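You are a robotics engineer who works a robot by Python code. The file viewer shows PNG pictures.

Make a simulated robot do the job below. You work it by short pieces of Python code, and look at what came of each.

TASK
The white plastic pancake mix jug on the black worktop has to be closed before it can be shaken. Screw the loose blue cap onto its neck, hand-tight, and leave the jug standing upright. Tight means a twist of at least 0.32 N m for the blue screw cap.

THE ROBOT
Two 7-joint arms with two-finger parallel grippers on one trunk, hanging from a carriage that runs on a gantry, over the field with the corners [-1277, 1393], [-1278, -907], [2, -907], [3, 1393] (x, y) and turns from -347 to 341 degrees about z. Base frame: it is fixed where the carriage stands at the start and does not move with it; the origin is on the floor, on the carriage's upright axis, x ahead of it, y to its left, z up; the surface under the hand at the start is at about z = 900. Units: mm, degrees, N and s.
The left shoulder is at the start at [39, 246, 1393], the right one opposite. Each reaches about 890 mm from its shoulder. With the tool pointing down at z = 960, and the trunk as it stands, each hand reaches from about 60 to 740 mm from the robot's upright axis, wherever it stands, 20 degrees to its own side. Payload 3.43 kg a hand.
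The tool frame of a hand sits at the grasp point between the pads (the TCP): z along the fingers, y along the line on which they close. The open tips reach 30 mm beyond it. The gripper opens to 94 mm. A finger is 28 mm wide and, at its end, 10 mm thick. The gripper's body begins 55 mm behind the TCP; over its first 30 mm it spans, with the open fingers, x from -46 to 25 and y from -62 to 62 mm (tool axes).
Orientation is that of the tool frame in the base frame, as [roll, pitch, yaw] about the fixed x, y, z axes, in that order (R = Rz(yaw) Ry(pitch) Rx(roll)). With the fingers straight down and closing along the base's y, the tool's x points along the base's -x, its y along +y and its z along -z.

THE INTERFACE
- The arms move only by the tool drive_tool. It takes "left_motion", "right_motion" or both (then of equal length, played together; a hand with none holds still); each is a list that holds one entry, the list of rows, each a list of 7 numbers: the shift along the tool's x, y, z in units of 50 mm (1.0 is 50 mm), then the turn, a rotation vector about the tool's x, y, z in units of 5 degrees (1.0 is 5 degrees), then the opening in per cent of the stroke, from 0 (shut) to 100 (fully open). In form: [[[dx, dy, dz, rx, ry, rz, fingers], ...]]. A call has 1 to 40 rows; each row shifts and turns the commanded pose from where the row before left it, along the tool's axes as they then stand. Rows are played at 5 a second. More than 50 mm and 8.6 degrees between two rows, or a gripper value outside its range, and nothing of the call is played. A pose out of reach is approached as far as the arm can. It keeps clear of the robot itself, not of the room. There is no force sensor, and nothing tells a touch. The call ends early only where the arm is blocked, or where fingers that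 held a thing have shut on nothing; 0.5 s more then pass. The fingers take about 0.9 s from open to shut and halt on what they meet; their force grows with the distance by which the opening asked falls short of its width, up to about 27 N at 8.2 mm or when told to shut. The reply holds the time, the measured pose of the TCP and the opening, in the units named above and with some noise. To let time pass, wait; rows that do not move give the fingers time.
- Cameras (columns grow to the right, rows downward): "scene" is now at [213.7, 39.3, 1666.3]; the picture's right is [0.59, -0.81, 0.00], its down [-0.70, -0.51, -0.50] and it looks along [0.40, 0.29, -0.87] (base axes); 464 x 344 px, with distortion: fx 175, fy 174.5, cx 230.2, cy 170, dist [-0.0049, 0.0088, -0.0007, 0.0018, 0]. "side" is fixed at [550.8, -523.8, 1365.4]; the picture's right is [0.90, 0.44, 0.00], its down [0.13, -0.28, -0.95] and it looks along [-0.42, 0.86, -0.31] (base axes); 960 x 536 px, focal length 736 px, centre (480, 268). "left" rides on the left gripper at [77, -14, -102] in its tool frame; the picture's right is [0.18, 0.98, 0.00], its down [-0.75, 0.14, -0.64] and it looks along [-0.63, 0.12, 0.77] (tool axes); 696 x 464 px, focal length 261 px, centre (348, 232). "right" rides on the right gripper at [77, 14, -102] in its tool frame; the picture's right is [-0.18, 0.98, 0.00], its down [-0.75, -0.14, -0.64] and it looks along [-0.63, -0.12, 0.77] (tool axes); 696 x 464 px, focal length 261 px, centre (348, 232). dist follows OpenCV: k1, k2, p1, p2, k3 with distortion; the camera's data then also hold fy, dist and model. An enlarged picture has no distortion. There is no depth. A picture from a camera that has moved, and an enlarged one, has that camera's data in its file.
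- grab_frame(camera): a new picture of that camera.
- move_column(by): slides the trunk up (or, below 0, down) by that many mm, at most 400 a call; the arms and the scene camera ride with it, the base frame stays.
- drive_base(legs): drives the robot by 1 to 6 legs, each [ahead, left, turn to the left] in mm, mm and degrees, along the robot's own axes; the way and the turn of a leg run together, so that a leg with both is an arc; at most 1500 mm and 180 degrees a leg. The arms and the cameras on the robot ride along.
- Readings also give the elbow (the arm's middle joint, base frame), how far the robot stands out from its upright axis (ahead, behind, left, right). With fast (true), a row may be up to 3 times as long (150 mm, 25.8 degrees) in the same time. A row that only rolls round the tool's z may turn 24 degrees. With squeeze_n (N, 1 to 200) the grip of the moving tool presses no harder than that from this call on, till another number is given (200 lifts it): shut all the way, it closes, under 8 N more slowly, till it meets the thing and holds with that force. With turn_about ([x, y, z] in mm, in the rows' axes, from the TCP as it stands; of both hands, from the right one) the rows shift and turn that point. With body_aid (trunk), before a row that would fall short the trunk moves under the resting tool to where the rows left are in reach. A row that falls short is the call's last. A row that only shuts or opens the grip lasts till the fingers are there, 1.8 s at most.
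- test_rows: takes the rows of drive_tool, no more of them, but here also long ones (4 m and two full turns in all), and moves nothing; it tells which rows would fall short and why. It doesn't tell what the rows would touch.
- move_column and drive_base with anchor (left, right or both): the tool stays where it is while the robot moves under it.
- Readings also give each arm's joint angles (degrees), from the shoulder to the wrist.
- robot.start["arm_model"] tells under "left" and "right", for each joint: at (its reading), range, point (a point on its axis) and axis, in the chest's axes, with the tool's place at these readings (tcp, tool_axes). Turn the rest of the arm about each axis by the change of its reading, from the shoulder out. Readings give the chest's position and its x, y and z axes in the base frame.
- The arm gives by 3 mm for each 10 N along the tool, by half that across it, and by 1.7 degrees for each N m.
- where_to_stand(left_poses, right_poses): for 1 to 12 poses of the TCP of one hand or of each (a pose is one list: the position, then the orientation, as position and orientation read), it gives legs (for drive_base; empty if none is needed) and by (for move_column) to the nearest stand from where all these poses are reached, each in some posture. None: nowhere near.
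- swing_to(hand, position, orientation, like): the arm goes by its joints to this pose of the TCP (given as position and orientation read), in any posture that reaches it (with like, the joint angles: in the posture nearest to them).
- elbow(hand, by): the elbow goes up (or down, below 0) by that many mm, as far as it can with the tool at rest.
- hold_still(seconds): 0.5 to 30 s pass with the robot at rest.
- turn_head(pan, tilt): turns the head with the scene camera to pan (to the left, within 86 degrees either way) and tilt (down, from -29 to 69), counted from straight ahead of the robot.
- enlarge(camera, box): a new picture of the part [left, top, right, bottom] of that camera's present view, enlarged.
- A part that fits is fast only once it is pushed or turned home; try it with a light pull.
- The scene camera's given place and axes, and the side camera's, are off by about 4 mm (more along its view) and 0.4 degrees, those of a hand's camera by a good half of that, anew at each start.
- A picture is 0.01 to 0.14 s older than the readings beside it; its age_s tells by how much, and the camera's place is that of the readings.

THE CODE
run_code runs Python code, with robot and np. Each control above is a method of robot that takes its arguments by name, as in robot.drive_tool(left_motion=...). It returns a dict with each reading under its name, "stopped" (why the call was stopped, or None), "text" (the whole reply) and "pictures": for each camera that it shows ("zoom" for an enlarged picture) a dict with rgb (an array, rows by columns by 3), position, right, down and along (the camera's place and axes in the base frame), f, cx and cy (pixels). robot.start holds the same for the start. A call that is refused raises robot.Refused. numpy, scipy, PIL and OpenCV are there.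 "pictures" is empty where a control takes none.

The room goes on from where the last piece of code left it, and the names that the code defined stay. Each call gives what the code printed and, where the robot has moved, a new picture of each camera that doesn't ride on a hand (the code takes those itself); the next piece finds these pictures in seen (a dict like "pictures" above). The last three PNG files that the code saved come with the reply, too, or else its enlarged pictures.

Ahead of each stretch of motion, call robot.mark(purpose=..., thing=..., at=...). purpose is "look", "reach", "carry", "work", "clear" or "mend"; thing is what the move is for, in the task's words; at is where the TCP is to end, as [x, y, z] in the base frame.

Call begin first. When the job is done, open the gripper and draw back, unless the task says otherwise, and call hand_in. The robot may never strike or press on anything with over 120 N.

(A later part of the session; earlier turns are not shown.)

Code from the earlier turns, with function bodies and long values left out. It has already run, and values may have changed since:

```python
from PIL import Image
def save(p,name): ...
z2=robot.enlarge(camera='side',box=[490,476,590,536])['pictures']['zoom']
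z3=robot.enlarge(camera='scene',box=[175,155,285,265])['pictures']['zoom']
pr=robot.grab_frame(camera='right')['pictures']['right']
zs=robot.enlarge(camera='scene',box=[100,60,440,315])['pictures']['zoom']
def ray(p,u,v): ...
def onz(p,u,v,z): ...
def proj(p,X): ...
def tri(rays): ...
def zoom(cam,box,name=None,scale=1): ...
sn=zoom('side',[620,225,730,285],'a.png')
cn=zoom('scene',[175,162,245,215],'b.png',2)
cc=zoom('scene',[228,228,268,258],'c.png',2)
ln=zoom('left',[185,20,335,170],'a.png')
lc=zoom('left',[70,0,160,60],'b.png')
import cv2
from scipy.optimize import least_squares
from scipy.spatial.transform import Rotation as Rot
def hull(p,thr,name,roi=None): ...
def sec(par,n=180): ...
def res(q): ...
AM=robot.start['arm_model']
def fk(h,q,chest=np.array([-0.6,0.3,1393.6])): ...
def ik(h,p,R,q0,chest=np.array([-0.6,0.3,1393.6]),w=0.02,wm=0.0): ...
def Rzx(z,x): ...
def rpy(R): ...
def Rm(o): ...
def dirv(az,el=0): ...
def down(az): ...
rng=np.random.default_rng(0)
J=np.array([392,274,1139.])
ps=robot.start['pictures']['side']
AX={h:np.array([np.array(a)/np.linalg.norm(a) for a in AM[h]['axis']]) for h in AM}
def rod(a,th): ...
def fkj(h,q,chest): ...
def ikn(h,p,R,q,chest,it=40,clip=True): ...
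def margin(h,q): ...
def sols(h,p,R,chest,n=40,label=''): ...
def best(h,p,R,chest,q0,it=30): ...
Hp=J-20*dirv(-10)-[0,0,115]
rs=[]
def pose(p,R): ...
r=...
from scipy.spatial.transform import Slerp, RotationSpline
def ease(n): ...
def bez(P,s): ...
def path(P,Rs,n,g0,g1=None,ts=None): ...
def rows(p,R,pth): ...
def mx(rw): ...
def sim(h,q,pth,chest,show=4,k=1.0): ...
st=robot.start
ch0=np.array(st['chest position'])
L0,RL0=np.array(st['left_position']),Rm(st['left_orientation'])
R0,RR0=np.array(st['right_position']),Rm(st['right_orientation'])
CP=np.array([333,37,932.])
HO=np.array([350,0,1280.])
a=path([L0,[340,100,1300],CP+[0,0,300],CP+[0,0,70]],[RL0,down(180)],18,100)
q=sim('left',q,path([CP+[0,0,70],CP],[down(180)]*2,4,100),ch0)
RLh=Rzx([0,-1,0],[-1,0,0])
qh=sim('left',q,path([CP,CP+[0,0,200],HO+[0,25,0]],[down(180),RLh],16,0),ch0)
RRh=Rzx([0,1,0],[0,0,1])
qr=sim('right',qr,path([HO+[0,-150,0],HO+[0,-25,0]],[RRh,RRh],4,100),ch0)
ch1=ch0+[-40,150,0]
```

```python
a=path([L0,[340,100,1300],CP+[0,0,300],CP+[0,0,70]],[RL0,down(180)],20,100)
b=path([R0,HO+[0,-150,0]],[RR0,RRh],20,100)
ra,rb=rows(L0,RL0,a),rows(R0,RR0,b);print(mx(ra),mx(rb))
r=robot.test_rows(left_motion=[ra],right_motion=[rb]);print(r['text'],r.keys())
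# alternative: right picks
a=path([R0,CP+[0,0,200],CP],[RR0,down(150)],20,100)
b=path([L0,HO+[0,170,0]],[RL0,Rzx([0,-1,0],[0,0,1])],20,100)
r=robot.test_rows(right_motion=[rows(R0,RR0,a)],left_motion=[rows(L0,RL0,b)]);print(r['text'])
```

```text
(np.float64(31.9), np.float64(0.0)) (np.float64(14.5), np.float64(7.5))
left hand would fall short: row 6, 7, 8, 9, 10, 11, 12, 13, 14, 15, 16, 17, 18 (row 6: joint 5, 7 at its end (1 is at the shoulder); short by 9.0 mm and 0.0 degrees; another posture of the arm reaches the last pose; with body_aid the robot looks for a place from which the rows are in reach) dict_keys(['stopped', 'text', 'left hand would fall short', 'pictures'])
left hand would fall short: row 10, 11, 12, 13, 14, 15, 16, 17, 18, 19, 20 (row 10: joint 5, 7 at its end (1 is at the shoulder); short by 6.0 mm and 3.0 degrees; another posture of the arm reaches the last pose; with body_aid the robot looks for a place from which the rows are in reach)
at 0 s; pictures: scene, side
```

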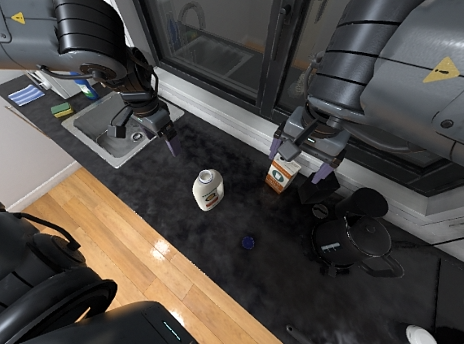

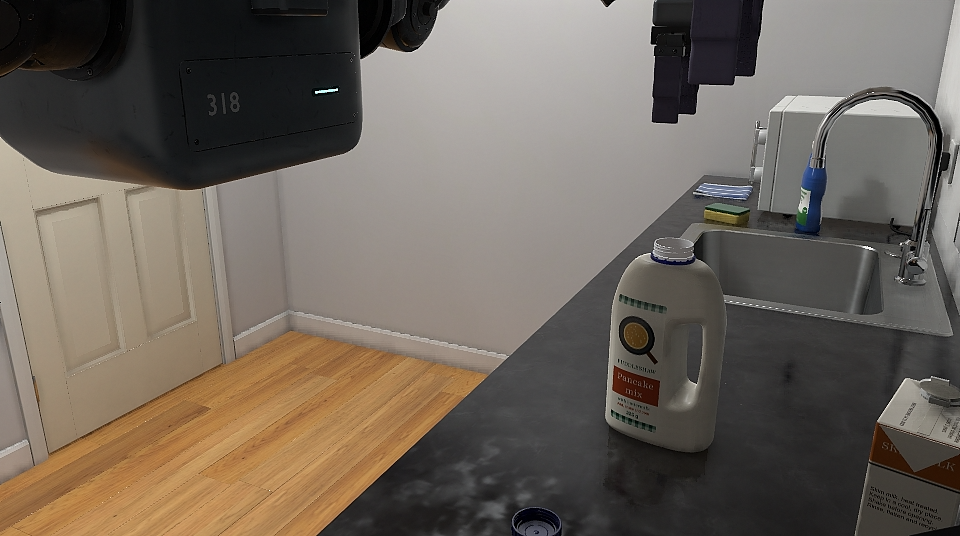

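```python
AZ=130
PRE=CP+[0,0,290]
o=sols('left',PRE,down(AZ),ch0,80)
qpre=[q for q in o if q[0]>60][0]
q0=np.array(st['left_joint angles'])
for s in np.linspace(0,1,9):
    p,R,P,_=fkj('left',q0+(qpre-q0)*s,ch0);print(p.round(0),R[:,2].round(2),P[3].round(0))
q=sim('left',qpre,path([PRE,CP],[down(AZ)]*2,12,100),ch0)
RLh=Rot.from_euler('x',-90,degrees=True).as_matrix()@down(AZ);print(RLh)
RRh=Rzx([0,1,0],RLh[:,1]*np.sign(RLh[2,1]));print(RRh)
qh=sim('left',q,path([CP,CP+[0,0,200],HO+[0,25,0]],[down(AZ),RLh],16,0),ch0)
qr=sim('right',st['right_joint angles'],path([R0,HO+[0,-150,0]],[RR0,RRh],18,100),ch0)
qr=sim('right',qr,path([HO+[0,-150,0],HO+[0,-25,0]],[RRh,RRh],4,100),ch0)
print('to hold')
Rhold=Rzx(dirv(-10,-10),[0,0,-1])
sim('left',qh,path([HO+[-40,250,0],[280,350,1250],Hp-90*dirv(-10,-10)],[RLh,Rhold],20,100),ch1)
for el in (0,-10,-25,-40):
  for c in (ch0+[-40,150,0],ch0+[-100,150,0]):
    print(el,c);sols('left',Hp-90*dirv(-10,el),Rzx(dirv(-10,el),[0,0,-1]),c,25)
```

```text
left [ 136.   13. -117.  127.  -51.   27.  152.] m17 elbow [ 283.  295. 1626.]
[ 359.  378. 1291.] [ 0. -0. -1.] [ 101.  521. 1584.]
[ 355.  388. 1273.] [ 0.1  -0.25 -0.96] [  53.  564. 1515.]
[ 368.  345. 1253.] [ 0.16 -0.5  -0.85] [  53.  584. 1434.]
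[ 388.  263. 1253.] [ 0.12 -0.69 -0.71] [ 102.  580. 1370.]
[ 390.  161. 1271.] [-0.01 -0.78 -0.62] [ 179.  553. 1347.]
[ 364.   67. 1287.] [-0.17 -0.74 -0.65] [ 259.  506. 1374.]
[ 326.    6. 1280.] [-0.25 -0.58 -0.77] [ 312.  444. 1444.]
[ 307.   -5. 1248.] [-0.19 -0.32 -0.93] [ 321.  372. 1537.]
[ 333.   37. 1222.] [ 0. -0. -1.] [ 283.  295. 1626.]
   left [ 333.   37. 1136.] [ 119.   12. -117.  125.  -58.   12.  150.] e0.1 elb [ 342.  289. 1544.]
   left [ 333.   37. 1018.] [ 100.    9. -122.  117.  -59.   -4.  144.] e0.1 elb [ 376.  276. 1434.]
   left [333.  37. 932.] [  84.   10. -121.  106.  -60.  -14.  134.] e0.0 elb [ 374.  280. 1342.]
[[-0.64  0.77  0.  ]
 [ 0.    0.   -1.  ]
 [-0.77 -0.64 -0.  ]]
[[-0.77  0.64  0.  ]
 [ 0.   -0.    1.  ]
 [ 0.64  0.77  0.  ]]
   left [ 334.   37. 1011.] [  84.   30. -110.  121.  -54.  -15.  124.] e0.1 elb [ 344.  392. 1352.]
   left [ 337.   34. 1119.] [ 78.  53. -95. 132. -40.  -3. 112.] e0.0 elb [ 265.  497. 1343.]
   left [ 344.   29. 1218.] [ 67.  64. -83. 134. -21.  13. 108.] e0.0 elb [ 205.  536. 1329.]
   left [ 350.   25. 1280.] [ 59.  65. -77. 134.  -6.  21. 109.] e0.0 elb [ 191.  539. 1310.]
   right [ 442.    5. 1345.] [ 135.   17. -113.  100.  -54.   46. -171.] e0.1 elb [ 284. -318. 1619.]
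   right [ 414.  -43. 1325.] [ 118.   44. -100.  115.  -48.   38. -164.] e0.0 elb [ 277. -458. 1513.]
   right [ 383.  -94. 1303.] [  96.   68.  -91.  127.  -32.   37. -162.] e0.0 elb [ 197. -547. 1410.]
   right [ 358. -136. 1286.] [  76.   82.  -89.  131.   -9.   41. -161.] e0.0 elb [ 115. -577. 1375.]
   right [ 350. -150. 1280.] [  69.   85.  -89.  132.   -0.   43. -160.] e0.0 elb [  95. -581. 1373.]
   right [ 350.  -25. 1280.] [  65.   65.  -84.  134.   -3.   21. -161.] e0.0 elb [ 196. -540. 1324.]
to hold
   left [ 302.  277. 1267.] [ 53.  87. -75. 141.  -1.  24. 103.] e0.0 elb [  41.  733. 1372.]
   left [ 292.  303. 1232.] [ 44.  96. -79. 144.   8.   7.  88.] e52.8 elb [  -1.  737. 1402.]
   left [ 286.  314. 1172.] [ 27.  89. -88. 144.  33. -12.  56.] e81.5 elb [  17.  735. 1361.]
   left [ 284.  307. 1099.] [  9.  63. -89. 143.  63. -17.  20.] e0.0 elb [  27.  685. 1215.]
   left [ 285.  293. 1040.] [-10.  44. -72. 129.  66. -10.   6.] e0.1 elb [ -39.  612. 1133.]
0 [ -40.6  150.3 1393.6]
    left [-38.  26. -35. 122.  33.  13.   3.] m22 elbow [-173.  526. 1131.]
    left [  0.  43. -86. 119.  77.   1.  15.] m7 elbow [   3.  606. 1125.]
    left [153. 145. 128. 121.  51.   9.   8.] m2 elbow [-114.  573. 1126.]
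    left [-50. -23.   7. 122. -33.  13. -19.] m0 elbow [-220.  268. 1168.]
0 [-100.6  150.3 1393.6]
    left [-11.  38. -61. 117.  56.  -0.  14.] m27 elbow [ -98.  584. 1112.]
    left [-40.  -4.  -8. 119.  -6.   9.  -9.] m19 elbow [-252.  370. 1113.]
    left [166. 143. 124. 117.  53.   1.  13.] m4 elbow [-112.  578. 1110.]
-10 [ -40.6  150.3 1393.6]
    left [-16.  43. -65. 130.  61.  -8.   5.] m14 elbow [ -63.  605. 1132.]
    left [152. 143. 129. 130.  50.  -6.   3.] m4 elbow [-115.  582. 1132.]
    left [-53. -23.   2. 131. -27.  -3. -17.] m0 elbow [-233.  265. 1182.]
-10 [-100.6  150.3 1393.6]
    left [ -7.  42. -63. 125.  57. -16.  11.] m19 elbow [ -81.  601. 1122.]
    left [-40.   0. -13. 128.   1.  -8.  -8.] m16 elbow [-253.  392. 1113.]
    left [159. 147. 135. 126.  42. -13.   6.] m0 elbow [-148.  564. 1111.]
-25 [ -40.6  150.3 1393.6]
    left [165. 139. 118. 141.  62. -33.  -5.] m3 elbow [ -57.  597. 1125.]
    left [  78.   32. -131.  141.  -57. -107.  174.] m3 elbow [ 288.  556. 1312.]
    left [-23.  36. -52. 141.  54. -32.  -7.] m3 elbow [ -95.  578. 1122.]
    left [-49.  -4. -16. 142.   5. -29. -16.] m2 elbow [-237.  367. 1151.]
-25 [-100.6  150.3 1393.6]
    left [  8.  46. -74. 135.  64. -44.   8.] m9 elbow [ -15.  618. 1139.]
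    left [-37. -10. -11. 136.   0. -36. -16.] m8 elbow [-239.  334. 1111.]
    left [  97.   19. -145.  135.  -44.  -94. -179.] m2 elbow [ 266.  492. 1405.]
    left [170. 142. 128. 135.  50. -41.   3.] m0 elbow [ -91.  585. 1112.]
-40 [ -40.6  150.3 1393.6]
    left none
-40 [-100.6  150.3 1393.6]
    left [ -7.  23. -43. 138.  54. -67. -18.] m6 elbow [ -79.  511. 1074.]
    left [  89.   42. -119.  138.  -54.  -71.  160.] m6 elbow [ 211.  601. 1374.]
    left [ 38.  56. -85. 139.  26. -73.  55.] m5 elbow [  73.  660. 1225.]
at 0 s; pictures: none, as the robot has not moved
```

```python
S=dict(st)
def upd(r):
    global S
    S.update({k:v for k,v in r.items() if k!='pictures'}); return r
def cur(h): return np.array(S[h+'_position'],float),Rm(S[h+'_orientation'])
CMD={'left':(L0,RL0),'right':(R0,RR0)}
def go(left=None,right=None,test=True,quiet=False,**kw):
    args={}
    for h,pth in (('left',left),('right',right)):
        if pth is not None: args[h+'_motion']=[rows(*CMD[h],pth)]
    if test:
        t=robot.test_rows(**args)
        if 'fall short' in t['text'] and 'would fall short:' in t['text']: print('TEST',t['text']); return None
    r=upd(robot.drive_tool(**args,**kw))
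    for h,pth in (('left',left),('right',right)):
        if pth is not None:
            CMD[h]=(pth[-1][0],pth[-1][1]); p,R=cur(h)
            print(h,'err',p-CMD[h][0],np.degrees(Rot.from_matrix(R@CMD[h][1].T).as_rotvec()))
    if not quiet or r['stopped']: print(r['text'])
    return r
RW=HO+[0,-170,0]
robot.mark(purpose='reach',thing='blue cap (waiting place to take it over)',at=[float(v) for v in RW])
r=go(right=path([R0,RW],[RR0,RRh],15,100,78))
if r and not r['stopped']:
    robot.mark(purpose='reach',thing='blue cap',at=[float(v) for v in CP])
    r=upd(robot.swing_to(hand='left',position=[float(v) for v in PRE],orientation=[float(v) for v in rpy(down(AZ))],like=[float(v) for v in qpre]));print(r['text'])
    p1=robot.grab_frame(camera='left')['pictures']['left'];save(p1,'a.png')
```

```text
right err [ 0.4 -0.3  0.5] [-0.08  0.   -0.04]
t: 3.5
left_position: [359.6, 377.5, 1290.7]
left_orientation: [180.0, 0.0, -180.0]
left_finger_gap: 94.1
left_joint angles: [-9.7, 123.8, 22.7, 126.0, -76.7, 32.5, 139.7]
left_elbow: [101.2, 521.4, 1585.6]
right_position: [350.4, -170.3, 1280.5]
right_orientation: [90.1, -40.0, 179.9]
right_finger_gap: 75.3
right_joint angles: [108.6, 87.1, -129.7, 130.7, 2.5, 46.9, -159.3]
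right_elbow: [85.7, -583.0, 1387.3]
right joints allow a turn about the tool's z of: [330.0, -10.0]
trunk travel left (down, up): [-546.0, 235.0]
robot x, y, heading: [0.9, 3.0, -0.1]
stands out: [414.0, 94.0, 605.0, 656.0]
chest position: [-0.4, 0.3, 1393.6]
chest axes: [[1.0, 0.0, 0.0001], [0.0, 1.0, 0.0], [-0.0001, 0.0, 1.0]]
head pan, tilt: [35.9, 60.2]
Traceback (most recent call last):
  File "code13", line 27, in <module>
    r=upd(robot.swing_to(hand='left',position=[float(v) for v in PRE],orientation=[float(v) for v in rpy(down(AZ))],like=[float(v) for v in qpre]));print(r['text'])
          ~~~~~~~~~~~~~~^^^^^^^^^^^^^^^^^^^^^^^^^^^^^^^^^^^^^^^^^^^^^^^^^^^^^^^^^^^^^^^^^^^^^^^^^^^^^^^^^^^^^^^^^^^^^^^^^^^^^^^^^^^^^^^^^^^^^^^^^^
Refused: it found no way there; nothing moved
at 4 s; pictures: scene, side
```

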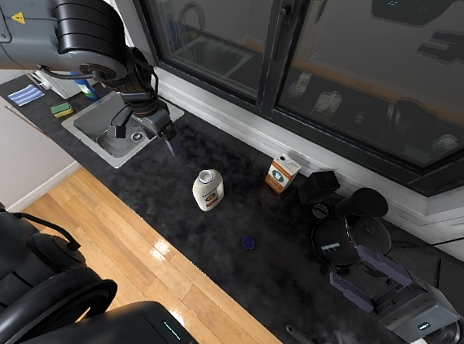

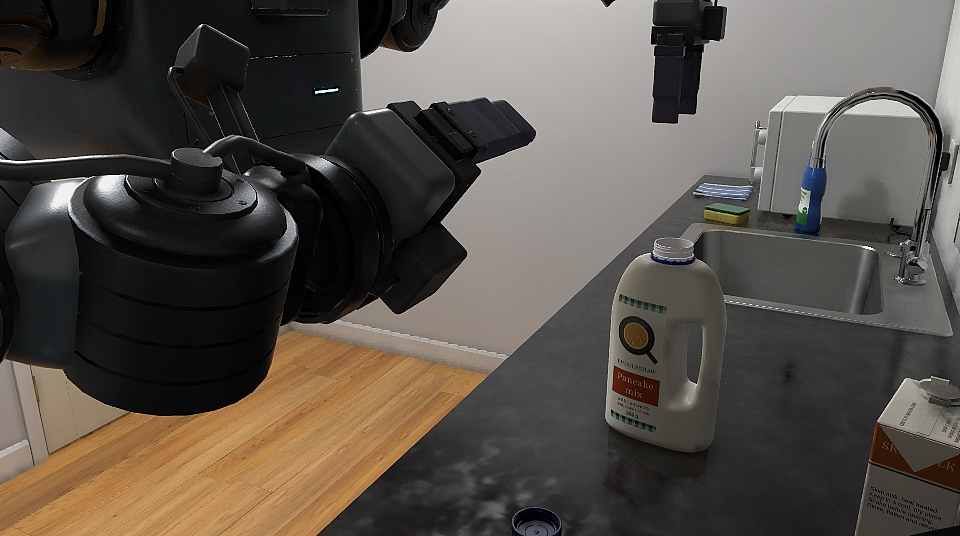

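```python
def handpts(p,R,h='left'):
    P=[[x,y,z] for x in(-14,14) for y in(-57,57) for z in(30,)]+[[x,y,z] for x in(-46,25) for y in(-75,75) for z in(-55,-120)]+[[100,y,z] for y in(-40,40) for z in(-80,-125)]
    return np.array(P)@R.T+p
def jugdist(X):
    d=X[:,:2]-J[:2];c,s=np.cos(np.radians(10)),np.sin(np.radians(10));u=c*d[:,0]-s*d[:,1];v=s*d[:,0]+c*d[:,1]
    return np.linalg.norm(np.c_[np.maximum(abs(u)-66,0),np.maximum(abs(v)-37,0),np.maximum(X[:,2]-1140,0)],axis=1).min()
for z,seed in ((1222,[125,30,-105,127,-70,22,140]),(1180,[118,28,-108,126,-72,18,135]),(1140,[112,26,-110,125,-72,12,135])):
    qq,e=ikn('left',np.r_[CP[:2],z],down(AZ),seed,ch0);print(z,qq,e)
    for s in np.linspace(0,1,9):
        p,R,P,_=fkj('left',q0+(qq-q0)*s,ch0);print('   ',p.round(0),R[:,2].round(2),P[3].round(0),jugdist(handpts(p,R)).round(0))
```

```text
1222 [ 122.04   17.49 -103.19  125.52  -69.33   22.93  148.68] 0.05514945361054822
    [ 359.  378. 1291.] [ 0. -0. -1.] [ 101.  521. 1584.] 121.0
    [ 351.  394. 1272.] [ 0.08 -0.22 -0.97] [  56.  562. 1519.] 116.0
    [ 359.  364. 1247.] [ 0.13 -0.43 -0.89] [  53.  583. 1441.] 94.0
    [ 376.  296. 1235.] [ 0.1  -0.61 -0.79] [  92.  582. 1374.] 36.0
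    [ 385.  206. 1241.] [-0.   -0.7  -0.71] [ 162.  559. 1340.] 41.0
    [ 374.  117. 1255.] [-0.13 -0.68 -0.72] [ 240.  518. 1349.] 104.0
    [ 347.   50. 1258.] [-0.21 -0.54 -0.81] [ 304.  461. 1399.] 151.0
    [ 326.   21. 1242.] [-0.17 -0.31 -0.94] [ 335.  393. 1477.] 184.0
    [ 333.   37. 1222.] [ 0. -0. -1.] [ 325.  319. 1564.] 162.0
1180 [ 115.3    16.57 -104.51  125.38  -70.23   15.74  148.47] 0.09806087220793494
    [ 359.  378. 1291.] [ 0. -0. -1.] [ 101.  521. 1584.] 121.0
    [ 350.  397. 1266.] [ 0.07 -0.2  -0.98] [  58.  563. 1518.] 110.0
    [ 357.  368. 1234.] [ 0.11 -0.41 -0.9 ] [  55.  583. 1439.] 91.0
    [ 373.  299. 1213.] [ 0.09 -0.58 -0.81] [  93.  582. 1370.] 17.0
    [ 383.  208. 1212.] [-0.01 -0.67 -0.74] [ 160.  558. 1331.] 13.0
    [ 373.  118. 1220.] [-0.13 -0.66 -0.74] [ 239.  516. 1333.] 73.0
    [ 347.   50. 1219.] [-0.2  -0.53 -0.82] [ 306.  458. 1375.] 125.0
    [ 326.   21. 1202.] [-0.17 -0.3  -0.94] [ 344.  389. 1446.] 160.0
    [ 333.   37. 1180.] [ 0.  0. -1.] [ 344.  314. 1529.] 154.0
1140 [ 109.38   15.6  -106.58  124.34  -70.36    9.23  147.61] 0.09122169305304383
    [ 359.  378. 1291.] [ 0. -0. -1.] [ 101.  521. 1584.] 121.0
    [ 350.  399. 1261.] [ 0.07 -0.2  -0.98] [  59.  563. 1517.] 104.0
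    [ 356.  372. 1221.] [ 0.1  -0.4  -0.91] [  56.  584. 1437.] 77.0
    [ 371.  304. 1193.] [ 0.07 -0.56 -0.82] [  93.  581. 1366.] 13.0
    [ 381.  211. 1184.] [-0.02 -0.65 -0.76] [ 159.  557. 1323.] 1.0
    [ 371.  119. 1186.] [-0.13 -0.64 -0.76] [ 237.  513. 1319.] 46.0
    [ 346.   49. 1182.] [-0.2  -0.51 -0.83] [ 306.  454. 1353.] 106.0
    [ 325.   20. 1163.] [-0.17 -0.29 -0.94] [ 350.  384. 1418.] 141.0
    [ 333.   37. 1140.] [ 0.  0. -1.] [ 358.  309. 1496.] 137.0
at 4 s; pictures: none, as the robot has not moved
```

```python
cands=[(np.array([340,60,1255.]),down(AZ+15),[122,30,-100,127,-76,25,150]),
       (np.array([360,110,1265.]),down(AZ+20),[122,35,-100,127,-76,25,150]),
       (np.array([350,90,1260.]),Rot.from_euler('x',-25,degrees=True).as_matrix()@down(AZ+20),[105,48,-95,130,-58,20,145])]
for P_,R_,seed in cands:
    qq,e=ikn('left',P_,R_,seed,ch0)
    dm=min(jugdist(handpts(*fkj('left',q0+(qq-q0)*s,ch0)[:2])) for s in np.linspace(0,1,21))
    print(P_,qq,e,dm,fkj('left',qq,ch0)[2][3])
    if dm<45: continue
    try:
        r=upd(robot.swing_to(hand='left',position=[float(v) for v in P_],orientation=[float(v) for v in rpy(R_)],like=[float(v) for v in qq]));print(r['text'])
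        CMD['left']=(P_,R_)
        p1=robot.grab_frame(camera='left')['pictures']['left'];save(p1,'a.png');break
    except robot.Refused as ex: print('refused',ex)
```

```text
[ 340.   60. 1255.] [121.92  22.79 -97.83 125.72 -76.18  26.54 159.14] 0.011517451565936913 45.13958585903453 [ 316.87  349.3  1561.47]
refused it found no way there; nothing moved
[ 360.  110. 1265.] [123.39  31.06 -99.85 126.25 -79.06  27.47 155.37] 0.005626035969659566 44.308667468599495 [ 297.84  394.99 1557.61]
[ 350.   90. 1260.] [111.86  49.09 -91.98 134.02 -63.86  20.7  154.12] 0.04983906902905377 47.173511501795474 [ 267.53  482.13 1484.02]
t: 8.6
left_position: [349.7, 90.2, 1260.5]
left_orientation: [-158.2, 12.3, 152.4]
left_finger_gap: 94.1
left_joint angles: [112.0, 49.1, -91.7, 134.1, -64.1, 20.8, 154.2]
left_elbow: [264.1, 481.8, 1481.4]
right_position: [350.3, -170.3, 1280.4]
right_orientation: [90.2, -40.0, 179.9]
right_finger_gap: 75.3
right_joint angles: [108.7, 87.1, -129.7, 130.8, 2.3, 46.9, -159.2]
right_elbow: [85.2, -582.0, 1387.3]
trunk travel left (down, up): [-546.0, 235.0]
robot x, y, heading: [0.9, 3.0, -0.1]
stands out: [403.0, 94.0, 549.0, 656.0]
chest position: [-0.5, -0.4, 1392.0]
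chest axes: [[1.0, 0.0, 0.0], [0.0, 1.0, 0.0], [0.0, 0.0, 1.0]]
head pan, tilt: [35.9, 60.2]
at 9 s; pictures: scene, side, a.png
```

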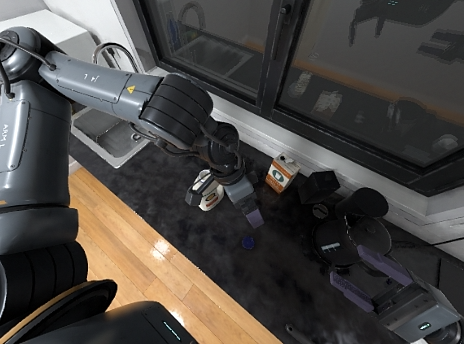

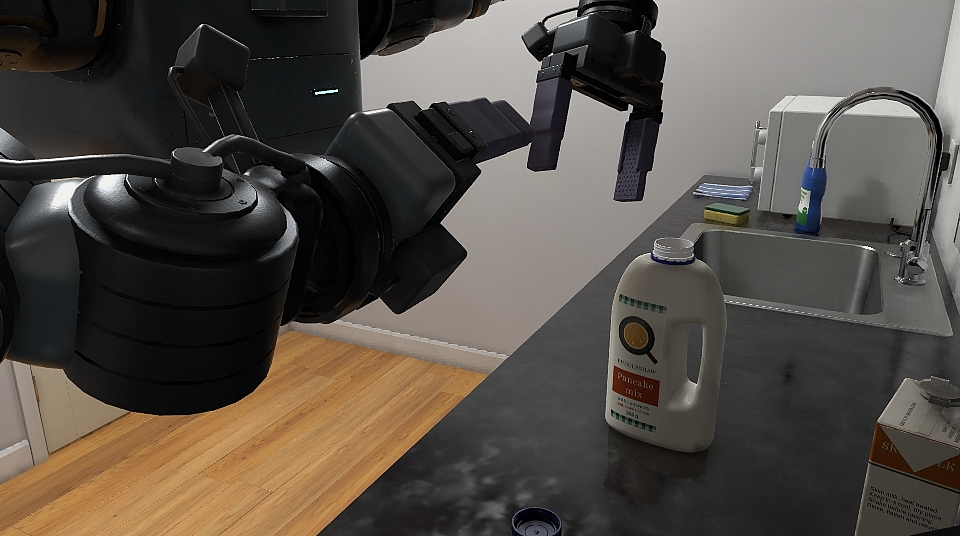

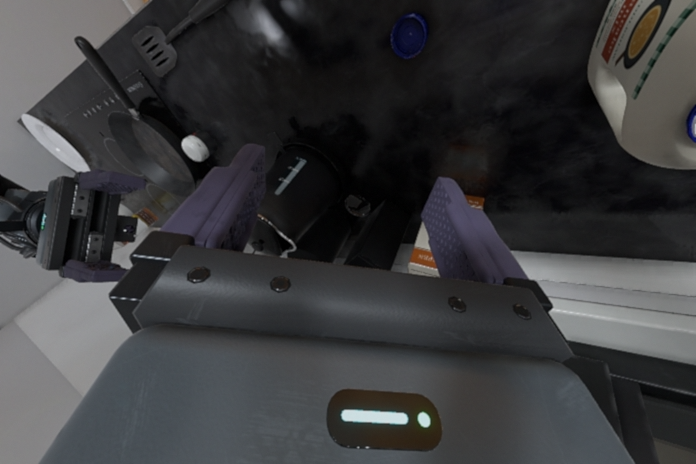

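```python
def tips(h,z=30):
    p,R=cur(h);g=S[h+'_finger_gap']/2
    return [np.array([[x,s*y,z] for x,y in((-14,g),(14,g),(14,g+10),(-14,g+10))])@R.T+p for s in(-1,1)]
def draw(z,polys,name,col=(255,255,0)):
    im=np.ascontiguousarray(z['rgb']).copy()
    for P in polys: cv2.polylines(im,[np.round((proj(z,P)-.5)*16).astype(np.int32)],True,col,1,cv2.LINE_AA,4)
    Image.fromarray(im).save(name)
s1=zoom('side',[500,110,680,210]);draw(s1,tips('left')+tips('right'),'a.png');S1=dict(S)
l1=zoom('left',[210,80,490,266]);draw(l1,tips('left'),'b.png')
l1c=zoom('left',[350,0,466,77],'c.png')
```

```text
at 9 s; pictures: a.png, b.png, c.png
```

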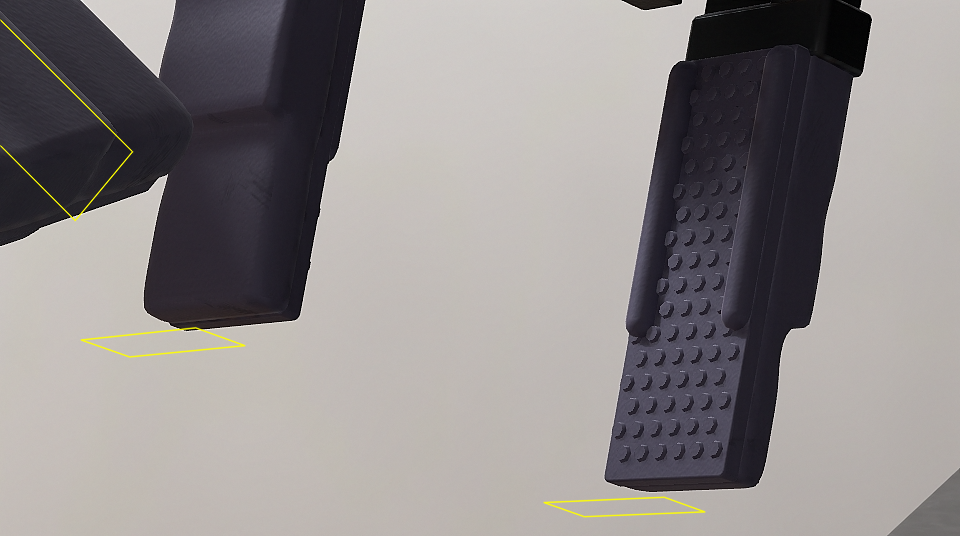

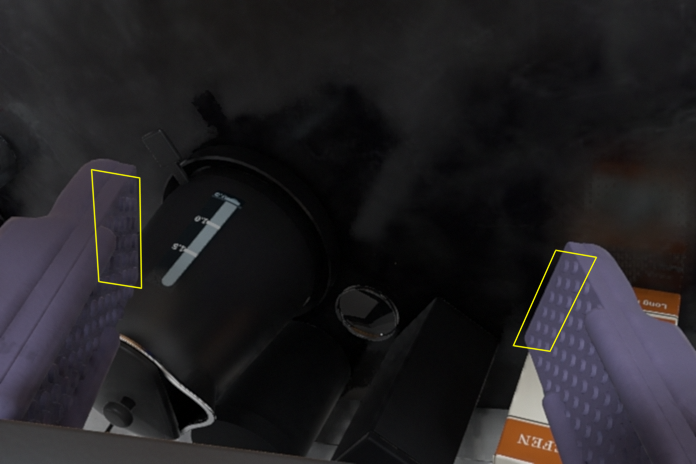

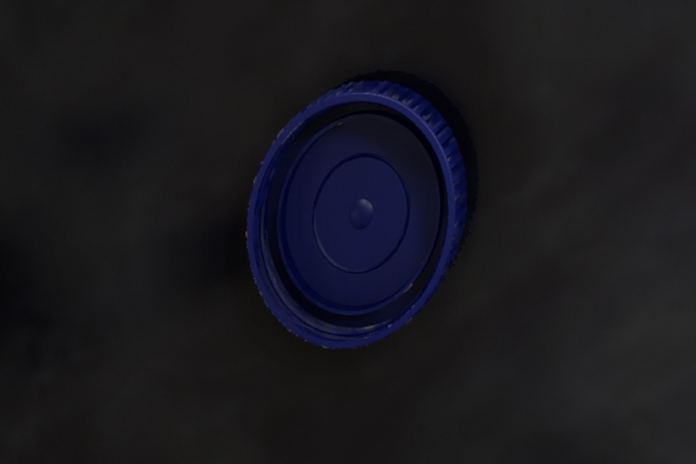

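```python
OBS=[]  # (cam, picture, uv, point name or fixed xyz, sigma_mm)
def meta(z): return {k:v for k,v in z.items() if k!='rgb'}
def tp(h,x,s,extra=0.5,z=30):
    p,R=cur(h);return p+R@np.array([x,s*(S[h+'_finger_gap']/2+extra),z])
for s in(-1,1):
    for x in(-14,14): print(s,x,proj(s1,tp('left',x,s)),proj(l1,tp('left',x,s)))
def near(z,uv,off,h): 
    c=[tp(h,x,s) for s in(-1,1) for x in(-14,14)];return min(c,key=lambda X:np.linalg.norm(proj(z,X)+off-np.array(uv)))
for uv in [(300,320),(723,474),(604,480),(184,330)]: OBS.append(('side',meta(s1),uv,near(s1,uv,[58,-23],'left'),.5))
for uv in [(136,165),(566,241),(524,338)]: OBS.append(('left',meta(l1),uv,near(l1,uv,[0,-10],'left'),.4))
OBS+=[('side',meta(sn),(473,163),'neck',.4),('scene',meta(cn),(405,172),'neck',.4),('left',meta(ln),(264,345),'neck',.6),
      ('side',meta(z2),(447,503),'cap',.4),('scene',meta(cc),(466,344),'cap',.4),('left',meta(l1c),(361,214),'cap',.6),('left',meta(lc),(302,-2),'cap',1.)]
def corr(z,c):
    z=dict(z);A=np.c_[z['right'],z['down'],z['along']];z['position']=np.array(z['position'])+A@c[:3]
    A=A@Rot.from_rotvec(np.radians(c[3:])).as_matrix();z['right'],z['down'],z['along']=A.T;return z
CAMS=['side','scene','left','right'];PTS={'neck':J.copy(),'cap':np.array([333,37,902.])}
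def ba(verbose=True):
    global CAL
    names=list(PTS)
    def r(x):
        c={k:x[6*i:6*i+6] for i,k in enumerate(CAMS)};P={k:x[24+3*i:27+3*i] for i,k in enumerate(names)};o=[]
        for cam,z,uv,X,sg in OBS:
            X=P[X] if isinstance(X,str) else X;zz=corr(z,c[cam]);o+=list((proj(zz,X)-uv)*((X-zz['position'])@zz['along'])/zz['f']/sg)
        for k in CAMS: o+=list(c[k]/(np.array([3,3,5,.35,.35,.35])*(1 if k in('side','scene') else .55)))
        return o
    f=least_squares(r,np.r_[np.zeros(24),np.concatenate([PTS[k] for k in names])])
    sd=np.sqrt(np.diag(np.linalg.inv(f.jac.T@f.jac)))
    CAL={k:f.x[6*i:6*i+6] for i,k in enumerate(CAMS)}
    for i,k in enumerate(names): PTS[k]=f.x[24+3*i:27+3*i];print(k,PTS[k],sd[24+3*i:27+3*i])
    if verbose: print(CAL,f.fun[:-24].round(1))
ba()
```

```text
-1 -14 [242.33 344.74] [139.38 287.85]
-1 14 [127.2  356.11] [137.36 177.54]
1 -14 [666.25 497.96] [515.25 345.89]
1 14 [546.16 503.26] [557.8  250.59]
neck [ 389.99  270.64 1136.21] [0.61 0.77 0.77]
cap [330.34  30.78 901.09] [0.86 1.02 1.68]
{'side': array([-2.19,  0.74,  0.43, -0.29, -0.61, -0.09]), 'scene': array([-0.01,  1.07, -4.79, -0.29,  0.11, -0.2 ]), 'left': array([-0.68,  1.88,  2.93,  0.07, -0.1 ,  0.04]), 'right': array([-0., -0., -0.,  0.,  0., -0.])} [ 0.  -0.2  0.4 -0.1 -0.3 -0.3 -0.   0.3  0.7  0.1  0.2 -0.4 -1.1  0.3
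 -0.3  0.2 -0.2 -0.  -0.2  0.5  0.1  0.1  0.2  0.1  0.7 -0.1 -0.6 -0.1]
at 9 s; pictures: none, as the robot has not moved
```

```python
CP=np.r_[PTS['cap'][:2],932.]
p,R=CMD['left']
a=path([p,CP+[0,10,220],CP+[0,0,150],CP+[0,0,45]],[R,down(AZ),down(AZ)],14,100,78,ts=[0,.85,1])
sim('left',S['left_joint angles'],a,ch0)
robot.mark(purpose='reach',thing='blue cap',at=[float(v) for v in CP])
r=go(left=a)
def zc(cam,box,name=None,scale=1): 
    z=zoom(cam,box,name,scale);return z,corr(z,CAL[cam])
def circ(c,r,R=np.eye(3),n=60):
    t=np.linspace(0,2*np.pi,n,endpoint=False);return np.array(c)+np.c_[r*np.cos(t),r*np.sin(t),0*t]@R.T
if r:
    l2,l2c=zc('left',[230,50,470,210]);draw(l2c,tips('left')+[circ(np.r_[CP[:2],912],24.3)],'a.png')
    s2,s2c=zc('side',[450,436,630,536]);draw(s2c,tips('left')+[circ(np.r_[CP[:2],912],24.3)],'b.png')
```

```text
left [ 339.   61. 1187.] [ 110.   37. -103.  133.  -61.   10.  153.] e0.0 elb [ 313.  425. 1488.]
   left [ 332.   38. 1094.] [ 105.   20. -113.  125.  -60.    1.  149.] e0.0 elb [ 359.  337. 1465.]
   left [ 330.   31. 1007.] [  96.    9. -120.  115.  -61.   -6.  143.] e0.0 elb [ 378.  274. 1414.]
   left [330.  31. 977.] [  91.    9. -121.  112.  -61.  -10.  140.] e0.0 elb [ 378.  274. 1385.]
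left err [-2.44  0.32 -1.1 ] [0.01 0.14 0.  ]
t: 11.9
left_position: [327.9, 31.1, 975.9]
left_orientation: [-179.9, -0.1, 130.0]
left_finger_gap: 75.1
left_joint angles: [89.6, 10.0, -118.9, 111.7, -62.9, -10.6, 139.2]
left_elbow: [378.7, 278.3, 1377.0]
right_position: [350.3, -170.2, 1280.2]
right_orientation: [90.2, -40.0, 179.9]
right_finger_gap: 75.3
right_joint angles: [108.7, 87.1, -129.7, 130.7, 2.4, 46.9, -159.3]
right_elbow: [85.8, -580.9, 1388.8]
left joints allow a turn about the tool's z of: [320.0, -40.0]
trunk travel left (down, up): [-546.0, 235.0]
robot x, y, heading: [0.9, 3.0, -0.1]
stands out: [442.0, 94.0, 352.0, 655.0]
chest position: [0.3, -0.2, 1392.9]
chest axes: [[1.0, 0.0, 0.0], [0.0, 1.0, 0.0001], [0.0, -0.0001, 1.0]]
head pan, tilt: [35.9, 60.2]
at 12 s; pictures: scene, side, a.png, b.png
```

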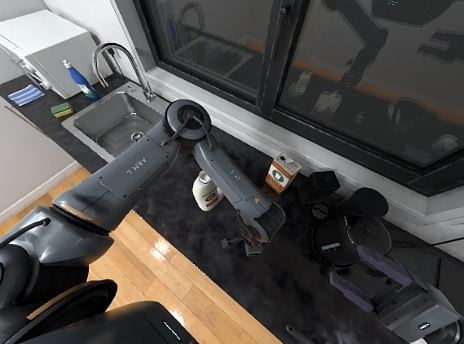

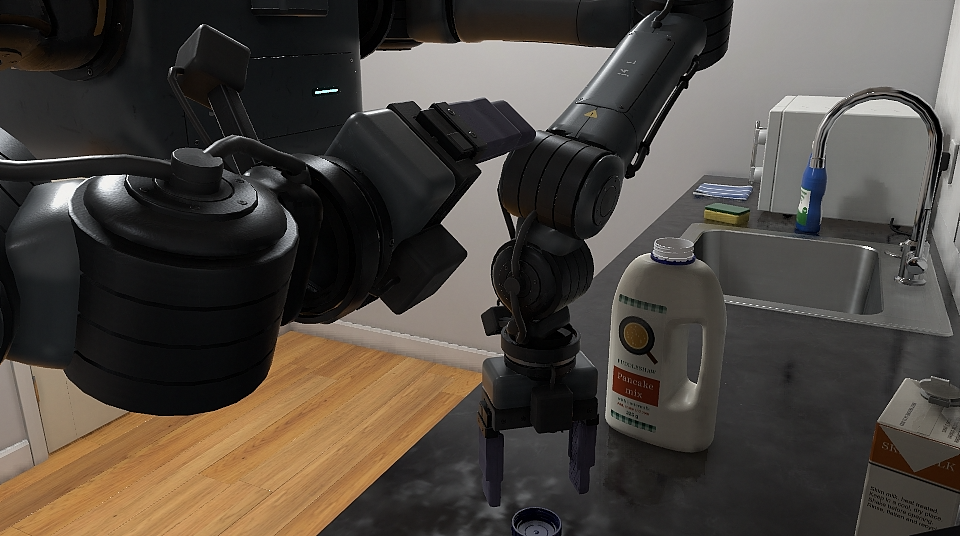

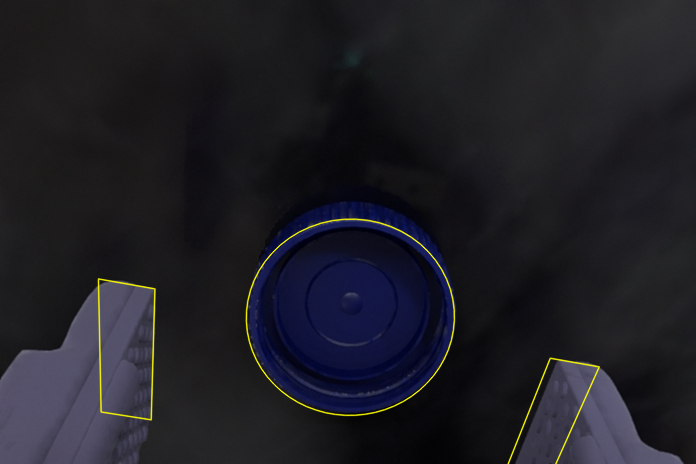

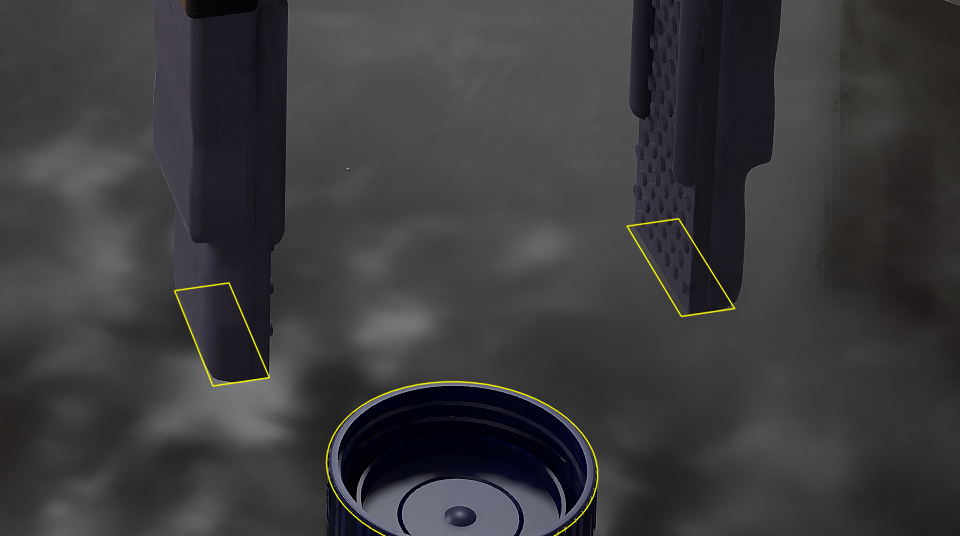

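```python
OBS+=[('left',meta(l2),(351.5,303),'cap',.3)]
for uv in [(269,377),(690,314),(637,224)]: OBS.append(('side',meta(s2),uv,near(s2c,uv,[0,0],'left'),.6))
ba()
l3,l3c=zc('left',[293,115,409,192]);
l3c['rgb']=np.clip(l3c['rgb']*2.5,0,255).astype(np.uint8)
draw(l3c,[circ(np.r_[PTS['cap'][:2],912],24.3),circ(np.r_[PTS['cap'][:2],900],24.3)],'a.png')
print(l2['position'],l3['position'])
g=robot.grab_frame(camera='left');print(g['text'])
```

```text
neck [ 389.78  270.75 1135.99] [0.54 0.66 0.66]
cap [329.84  31.32 900.42] [0.34 0.35 0.55]
{'side': array([-1.88,  1.05, -0.23, -0.26, -0.66, -0.  ]), 'scene': array([-0.01,  1.23, -4.09, -0.31,  0.08, -0.13]), 'left': array([-1.09,  2.07,  2.92,  0.15, -0.  ,  0.07]), 'right': array([-0.,  0.,  0.,  0.,  0., -0.])} [ 0.  -0.2  0.5 -0.3 -0.2 -0.4  0.1  0.4  1.1  0.2  0.3 -0.3 -0.9  0.4
 -0.2  0.1 -0.1 -0.  -0.1  0.4  1.  -0.1  0.1  0.1  0.8 -0.4 -0.3 -0.1
 -0.8  0.   0.3  0.1 -0.9  0.3 -1.3  0.3]
[ 267.6   81.  1079.7] [ 267.6   81.  1079.7]
taken
at 12 s; pictures: a.png
```

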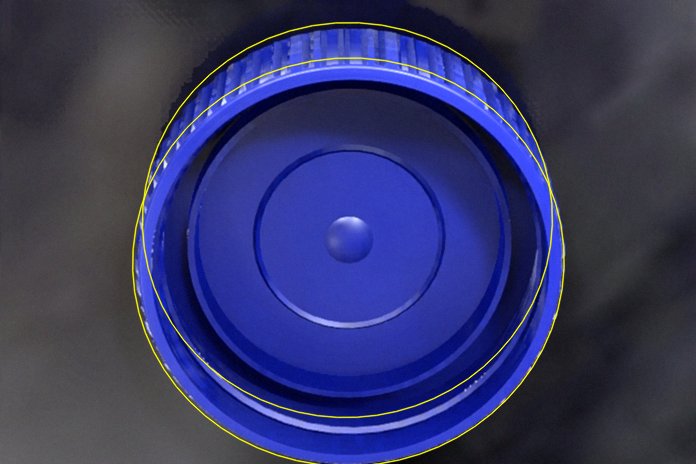

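```python
p,R=CMD['left'];T=np.array([331,31.2,932.7])
r=go(left=path([p,T],[R,R],5,78,68))
l3,l3c=zc('left',[230,80,470,240]);draw(l3c,tips('left')+[circ(np.r_[PTS['cap'][:2],912],24)],'a.png')
```

```text
left err [-2.3  0.8 -1.1] [0.09 0.21 0.  ]
t: 13.2
left_position: [328.7, 32.0, 931.6]
left_orientation: [-179.9, -0.2, 130.0]
left_finger_gap: 64.1
left_joint angles: [84.4, 9.0, -121.8, 106.2, -59.8, -13.9, 134.9]
left_elbow: [373.5, 274.4, 1341.7]
right_position: [350.3, -170.4, 1280.4]
right_orientation: [90.2, -40.0, 179.9]
right_finger_gap: 75.3
right_joint angles: [108.7, 87.1, -129.7, 130.7, 2.4, 46.9, -159.2]
right_elbow: [85.8, -580.9, 1388.8]
left joints allow a turn about the tool's z of: [320.0, -40.0]
trunk travel left (down, up): [-546.0, 235.0]
robot x, y, heading: [0.9, 3.0, -0.1]
stands out: [441.0, 94.0, 344.0, 656.0]
chest position: [0.3, -0.4, 1392.9]
chest axes: [[1.0, 0.0, 0.0], [0.0, 1.0, -0.0001], [0.0, 0.0001, 1.0]]
head pan, tilt: [35.9, 60.2]
at 13 s; pictures: scene, side, a.png
```

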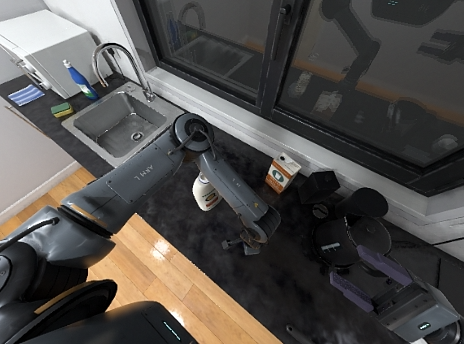

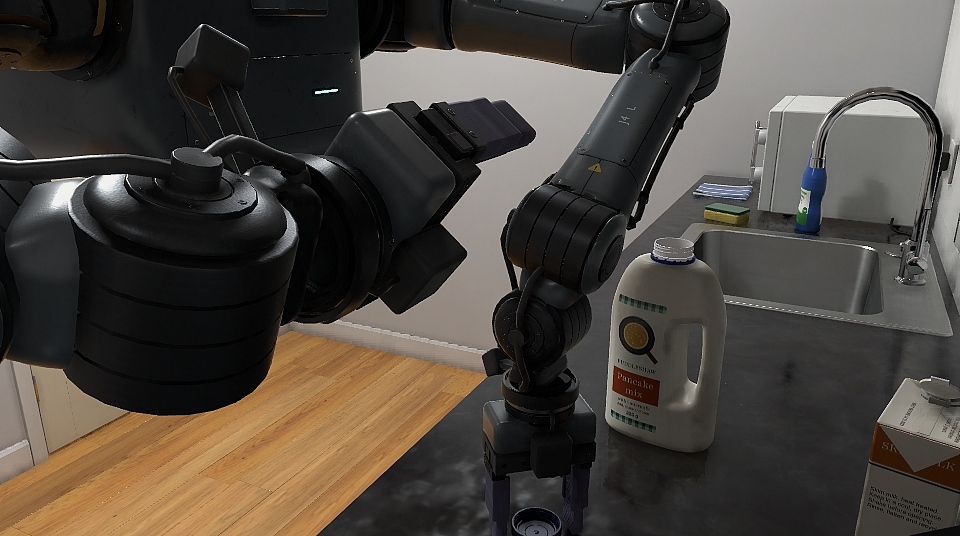

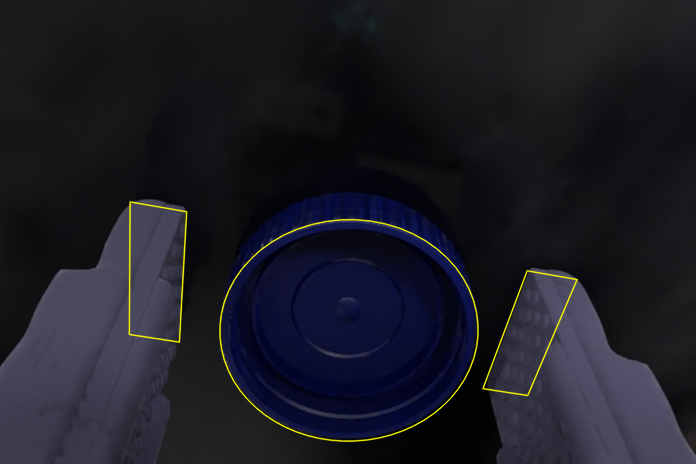

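```python
p,R=CMD['left']
r=go(left=[(p,R,0)],squeeze_n=15,quiet=True);print(S['left_finger_gap'],S['t'])
l4,l4c=zc('left',[230,80,470,240]);draw(l4c,tips('left'),'a.png')
if 43<S['left_finger_gap']<51:
    HL=HO+[0,25,0]
    robot.mark(purpose='carry',thing='blue cap (turn it over for the other hand)',at=[float(v) for v in HL])
    a=path([p,p+[0,0,200],HL],[R,R,RLh],20,0,ts=[0,.07,1]);print(mx(rows(p,R,a)))
    r=go(left=a)
    l5,l5c=zc('left',[230,80,470,240]);draw(l5c,tips('left')+tips('right'),'b.png')
    r5,r5c=zc('right',[200,10,500,210]);draw(r5c,tips('left')+tips('right'),'c.png')
```

```text
left err [ 0.2  0.9 -0.4] [0.01 0.14 0.  ]
48.3 14.5
(np.float64(22.0), np.float64(6.0))
left err [0.9 0.3 1.3] [ 0.19 -0.1   0.03]
t: 18.9
left_position: [350.9, 25.3, 1281.3]
left_orientation: [-90.3, 50.1, 179.8]
left_finger_gap: 48.3
left_joint angles: [78.8, 64.8, -100.1, 133.9, 4.4, 21.2, 111.2]
left_elbow: [209.3, 542.0, 1355.0]
right_position: [350.4, -170.6, 1280.5]
right_orientation: [90.2, -40.0, 179.9]
right_finger_gap: 75.3
right_joint angles: [108.2, 87.2, -129.2, 130.7, 2.3, 47.0, -159.2]
right_elbow: [84.2, -585.8, 1387.7]
left joints allow a turn about the tool's z of: [280.0, -60.0]
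trunk travel left (down, up): [-546.0, 235.0]
robot x, y, heading: [0.9, 3.0, -0.1]
stands out: [404.0, 94.0, 608.0, 656.0]
chest position: [0.3, -0.3, 1392.9]
chest axes: [[1.0, 0.0, 0.0], [0.0, 1.0, 0.0], [0.0, 0.0, 1.0]]
head pan, tilt: [35.9, 60.2]
at 19 s; pictures: scene, side, a.png, b.png, c.png
```

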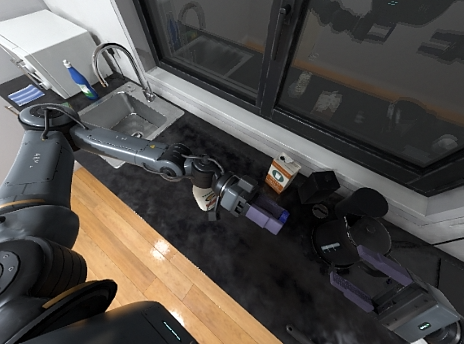

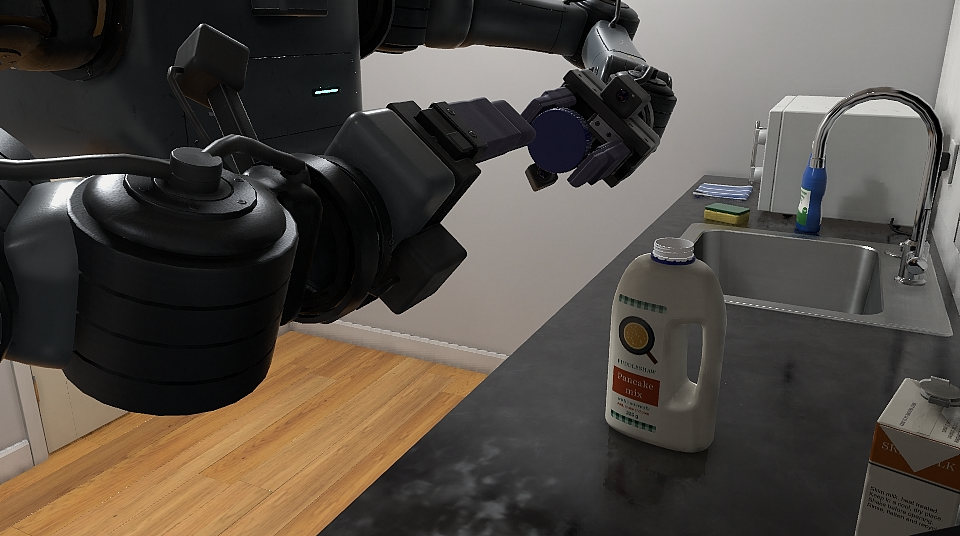

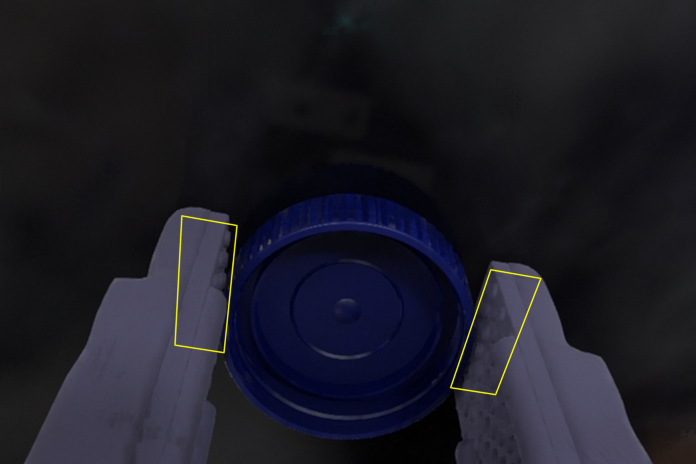

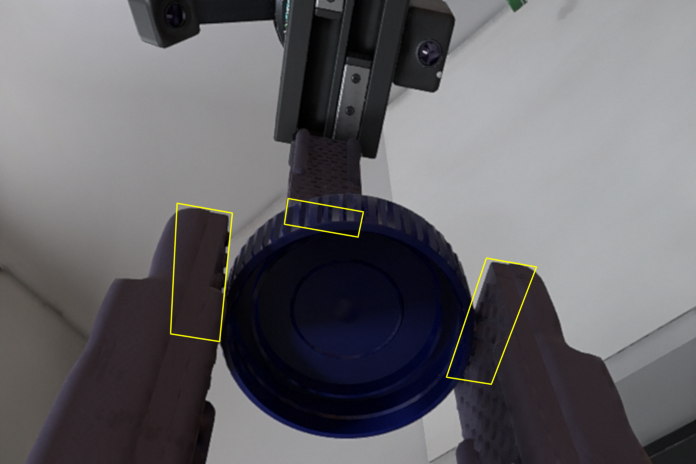

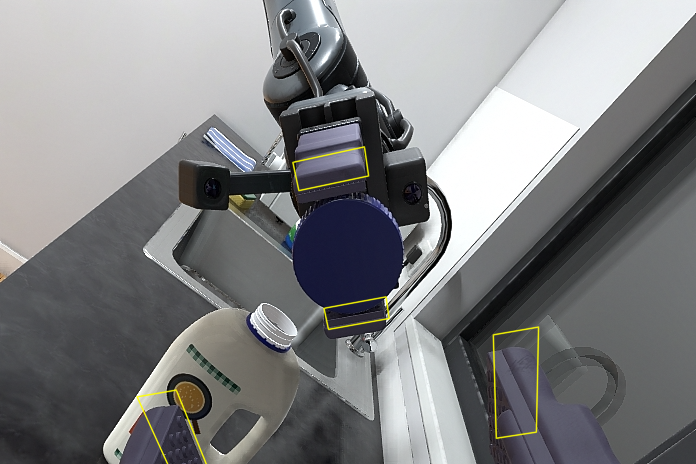

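```python
def camA(z): return np.c_[z['right'],z['down'],z['along']]
for h,zz in (('left',[st['pictures']['left']]),('right',[st['pictures']['right']])):
    p,R=np.array(st[h+'_position']),Rm(st[h+'_orientation'])
    for z in zz: print(h,R.T@(z['position']-p),(R.T@camA(z)).T.round(4).tolist())
for h in('left','right'):
    p,R=cur(h)
    for i in range(2):
        z=robot.grab_frame(camera=h)['pictures'][h];print(h,R.T@(z['position']-p),z['position'],(R.T@camA(z)).T.round(4).tolist())
def bright(z,g=0.6):
    z=dict(z);z['rgb']=(255*(z['rgb']/255.)**g).astype(np.uint8);return z
ra_,_=zc('right',[220,165,336,242]);draw(bright(ra_),[],'a.png')
rb_,_=zc('right',[370,140,486,217]);draw(bright(rb_),[],'b.png')
rc_,_=zc('right',[270,68,420,168]);draw(bright(rc_),[],'c.png')
for s in(-1,1):
    for x in(-14,14): print(s,x,proj(ra_,tp('right',x,s)),proj(rb_,tp('right',x,s)),proj(rc_,tp('left',x,s)))
```

```text
left [  79.1  -13.4 -101.7] [[0.1844, 0.9829, -0.0007], [-0.7531, 0.1408, -0.6426], [-0.6315, 0.119, 0.7662]]
right [  76.85   15.01 -102.14] [[-0.1849, 0.9828, 0.0019], [-0.7521, -0.1403, -0.644], [-0.6325, -0.1204, 0.7652]]
left [  76.66  -14.44 -103.77] [ 290.6  129.2 1232.1] [[0.1857, 0.9826, 0.0006], [-0.754, 0.1428, -0.6411], [-0.6301, 0.1185, 0.7675]]
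left [  76.66  -14.44 -103.77] [ 290.6  129.2 1232.1] [[0.1857, 0.9826, 0.0006], [-0.754, 0.1428, -0.6411], [-0.6301, 0.1185, 0.7675]]
right [  75.92   14.79 -100.84] [ 301.8 -271.3 1340.9] [[-0.1839, 0.983, -0.0001], [-0.7532, -0.1409, -0.6426], [-0.6316, -0.1181, 0.7662]]
right [  75.92   14.79 -100.84] [ 301.8 -271.3 1340.9] [[-0.1839, 0.983, -0.0001], [-0.7532, -0.1409, -0.6426], [-0.6316, -0.1181, 0.7662]]
-1 -14 [427.45 317.84] [-472.55  467.84] [411.94  79.94]
-1 14 [330.73  80.71] [-569.27  230.71] [272.31 109.39]
1 -14 [1168.71  203.72] [268.71 353.72] [447.49 326.89]
1 14 [1161.57  -63.81] [261.57  86.19] [323.51 349.81]
at 19 s; pictures: a.png, b.png, c.png
```

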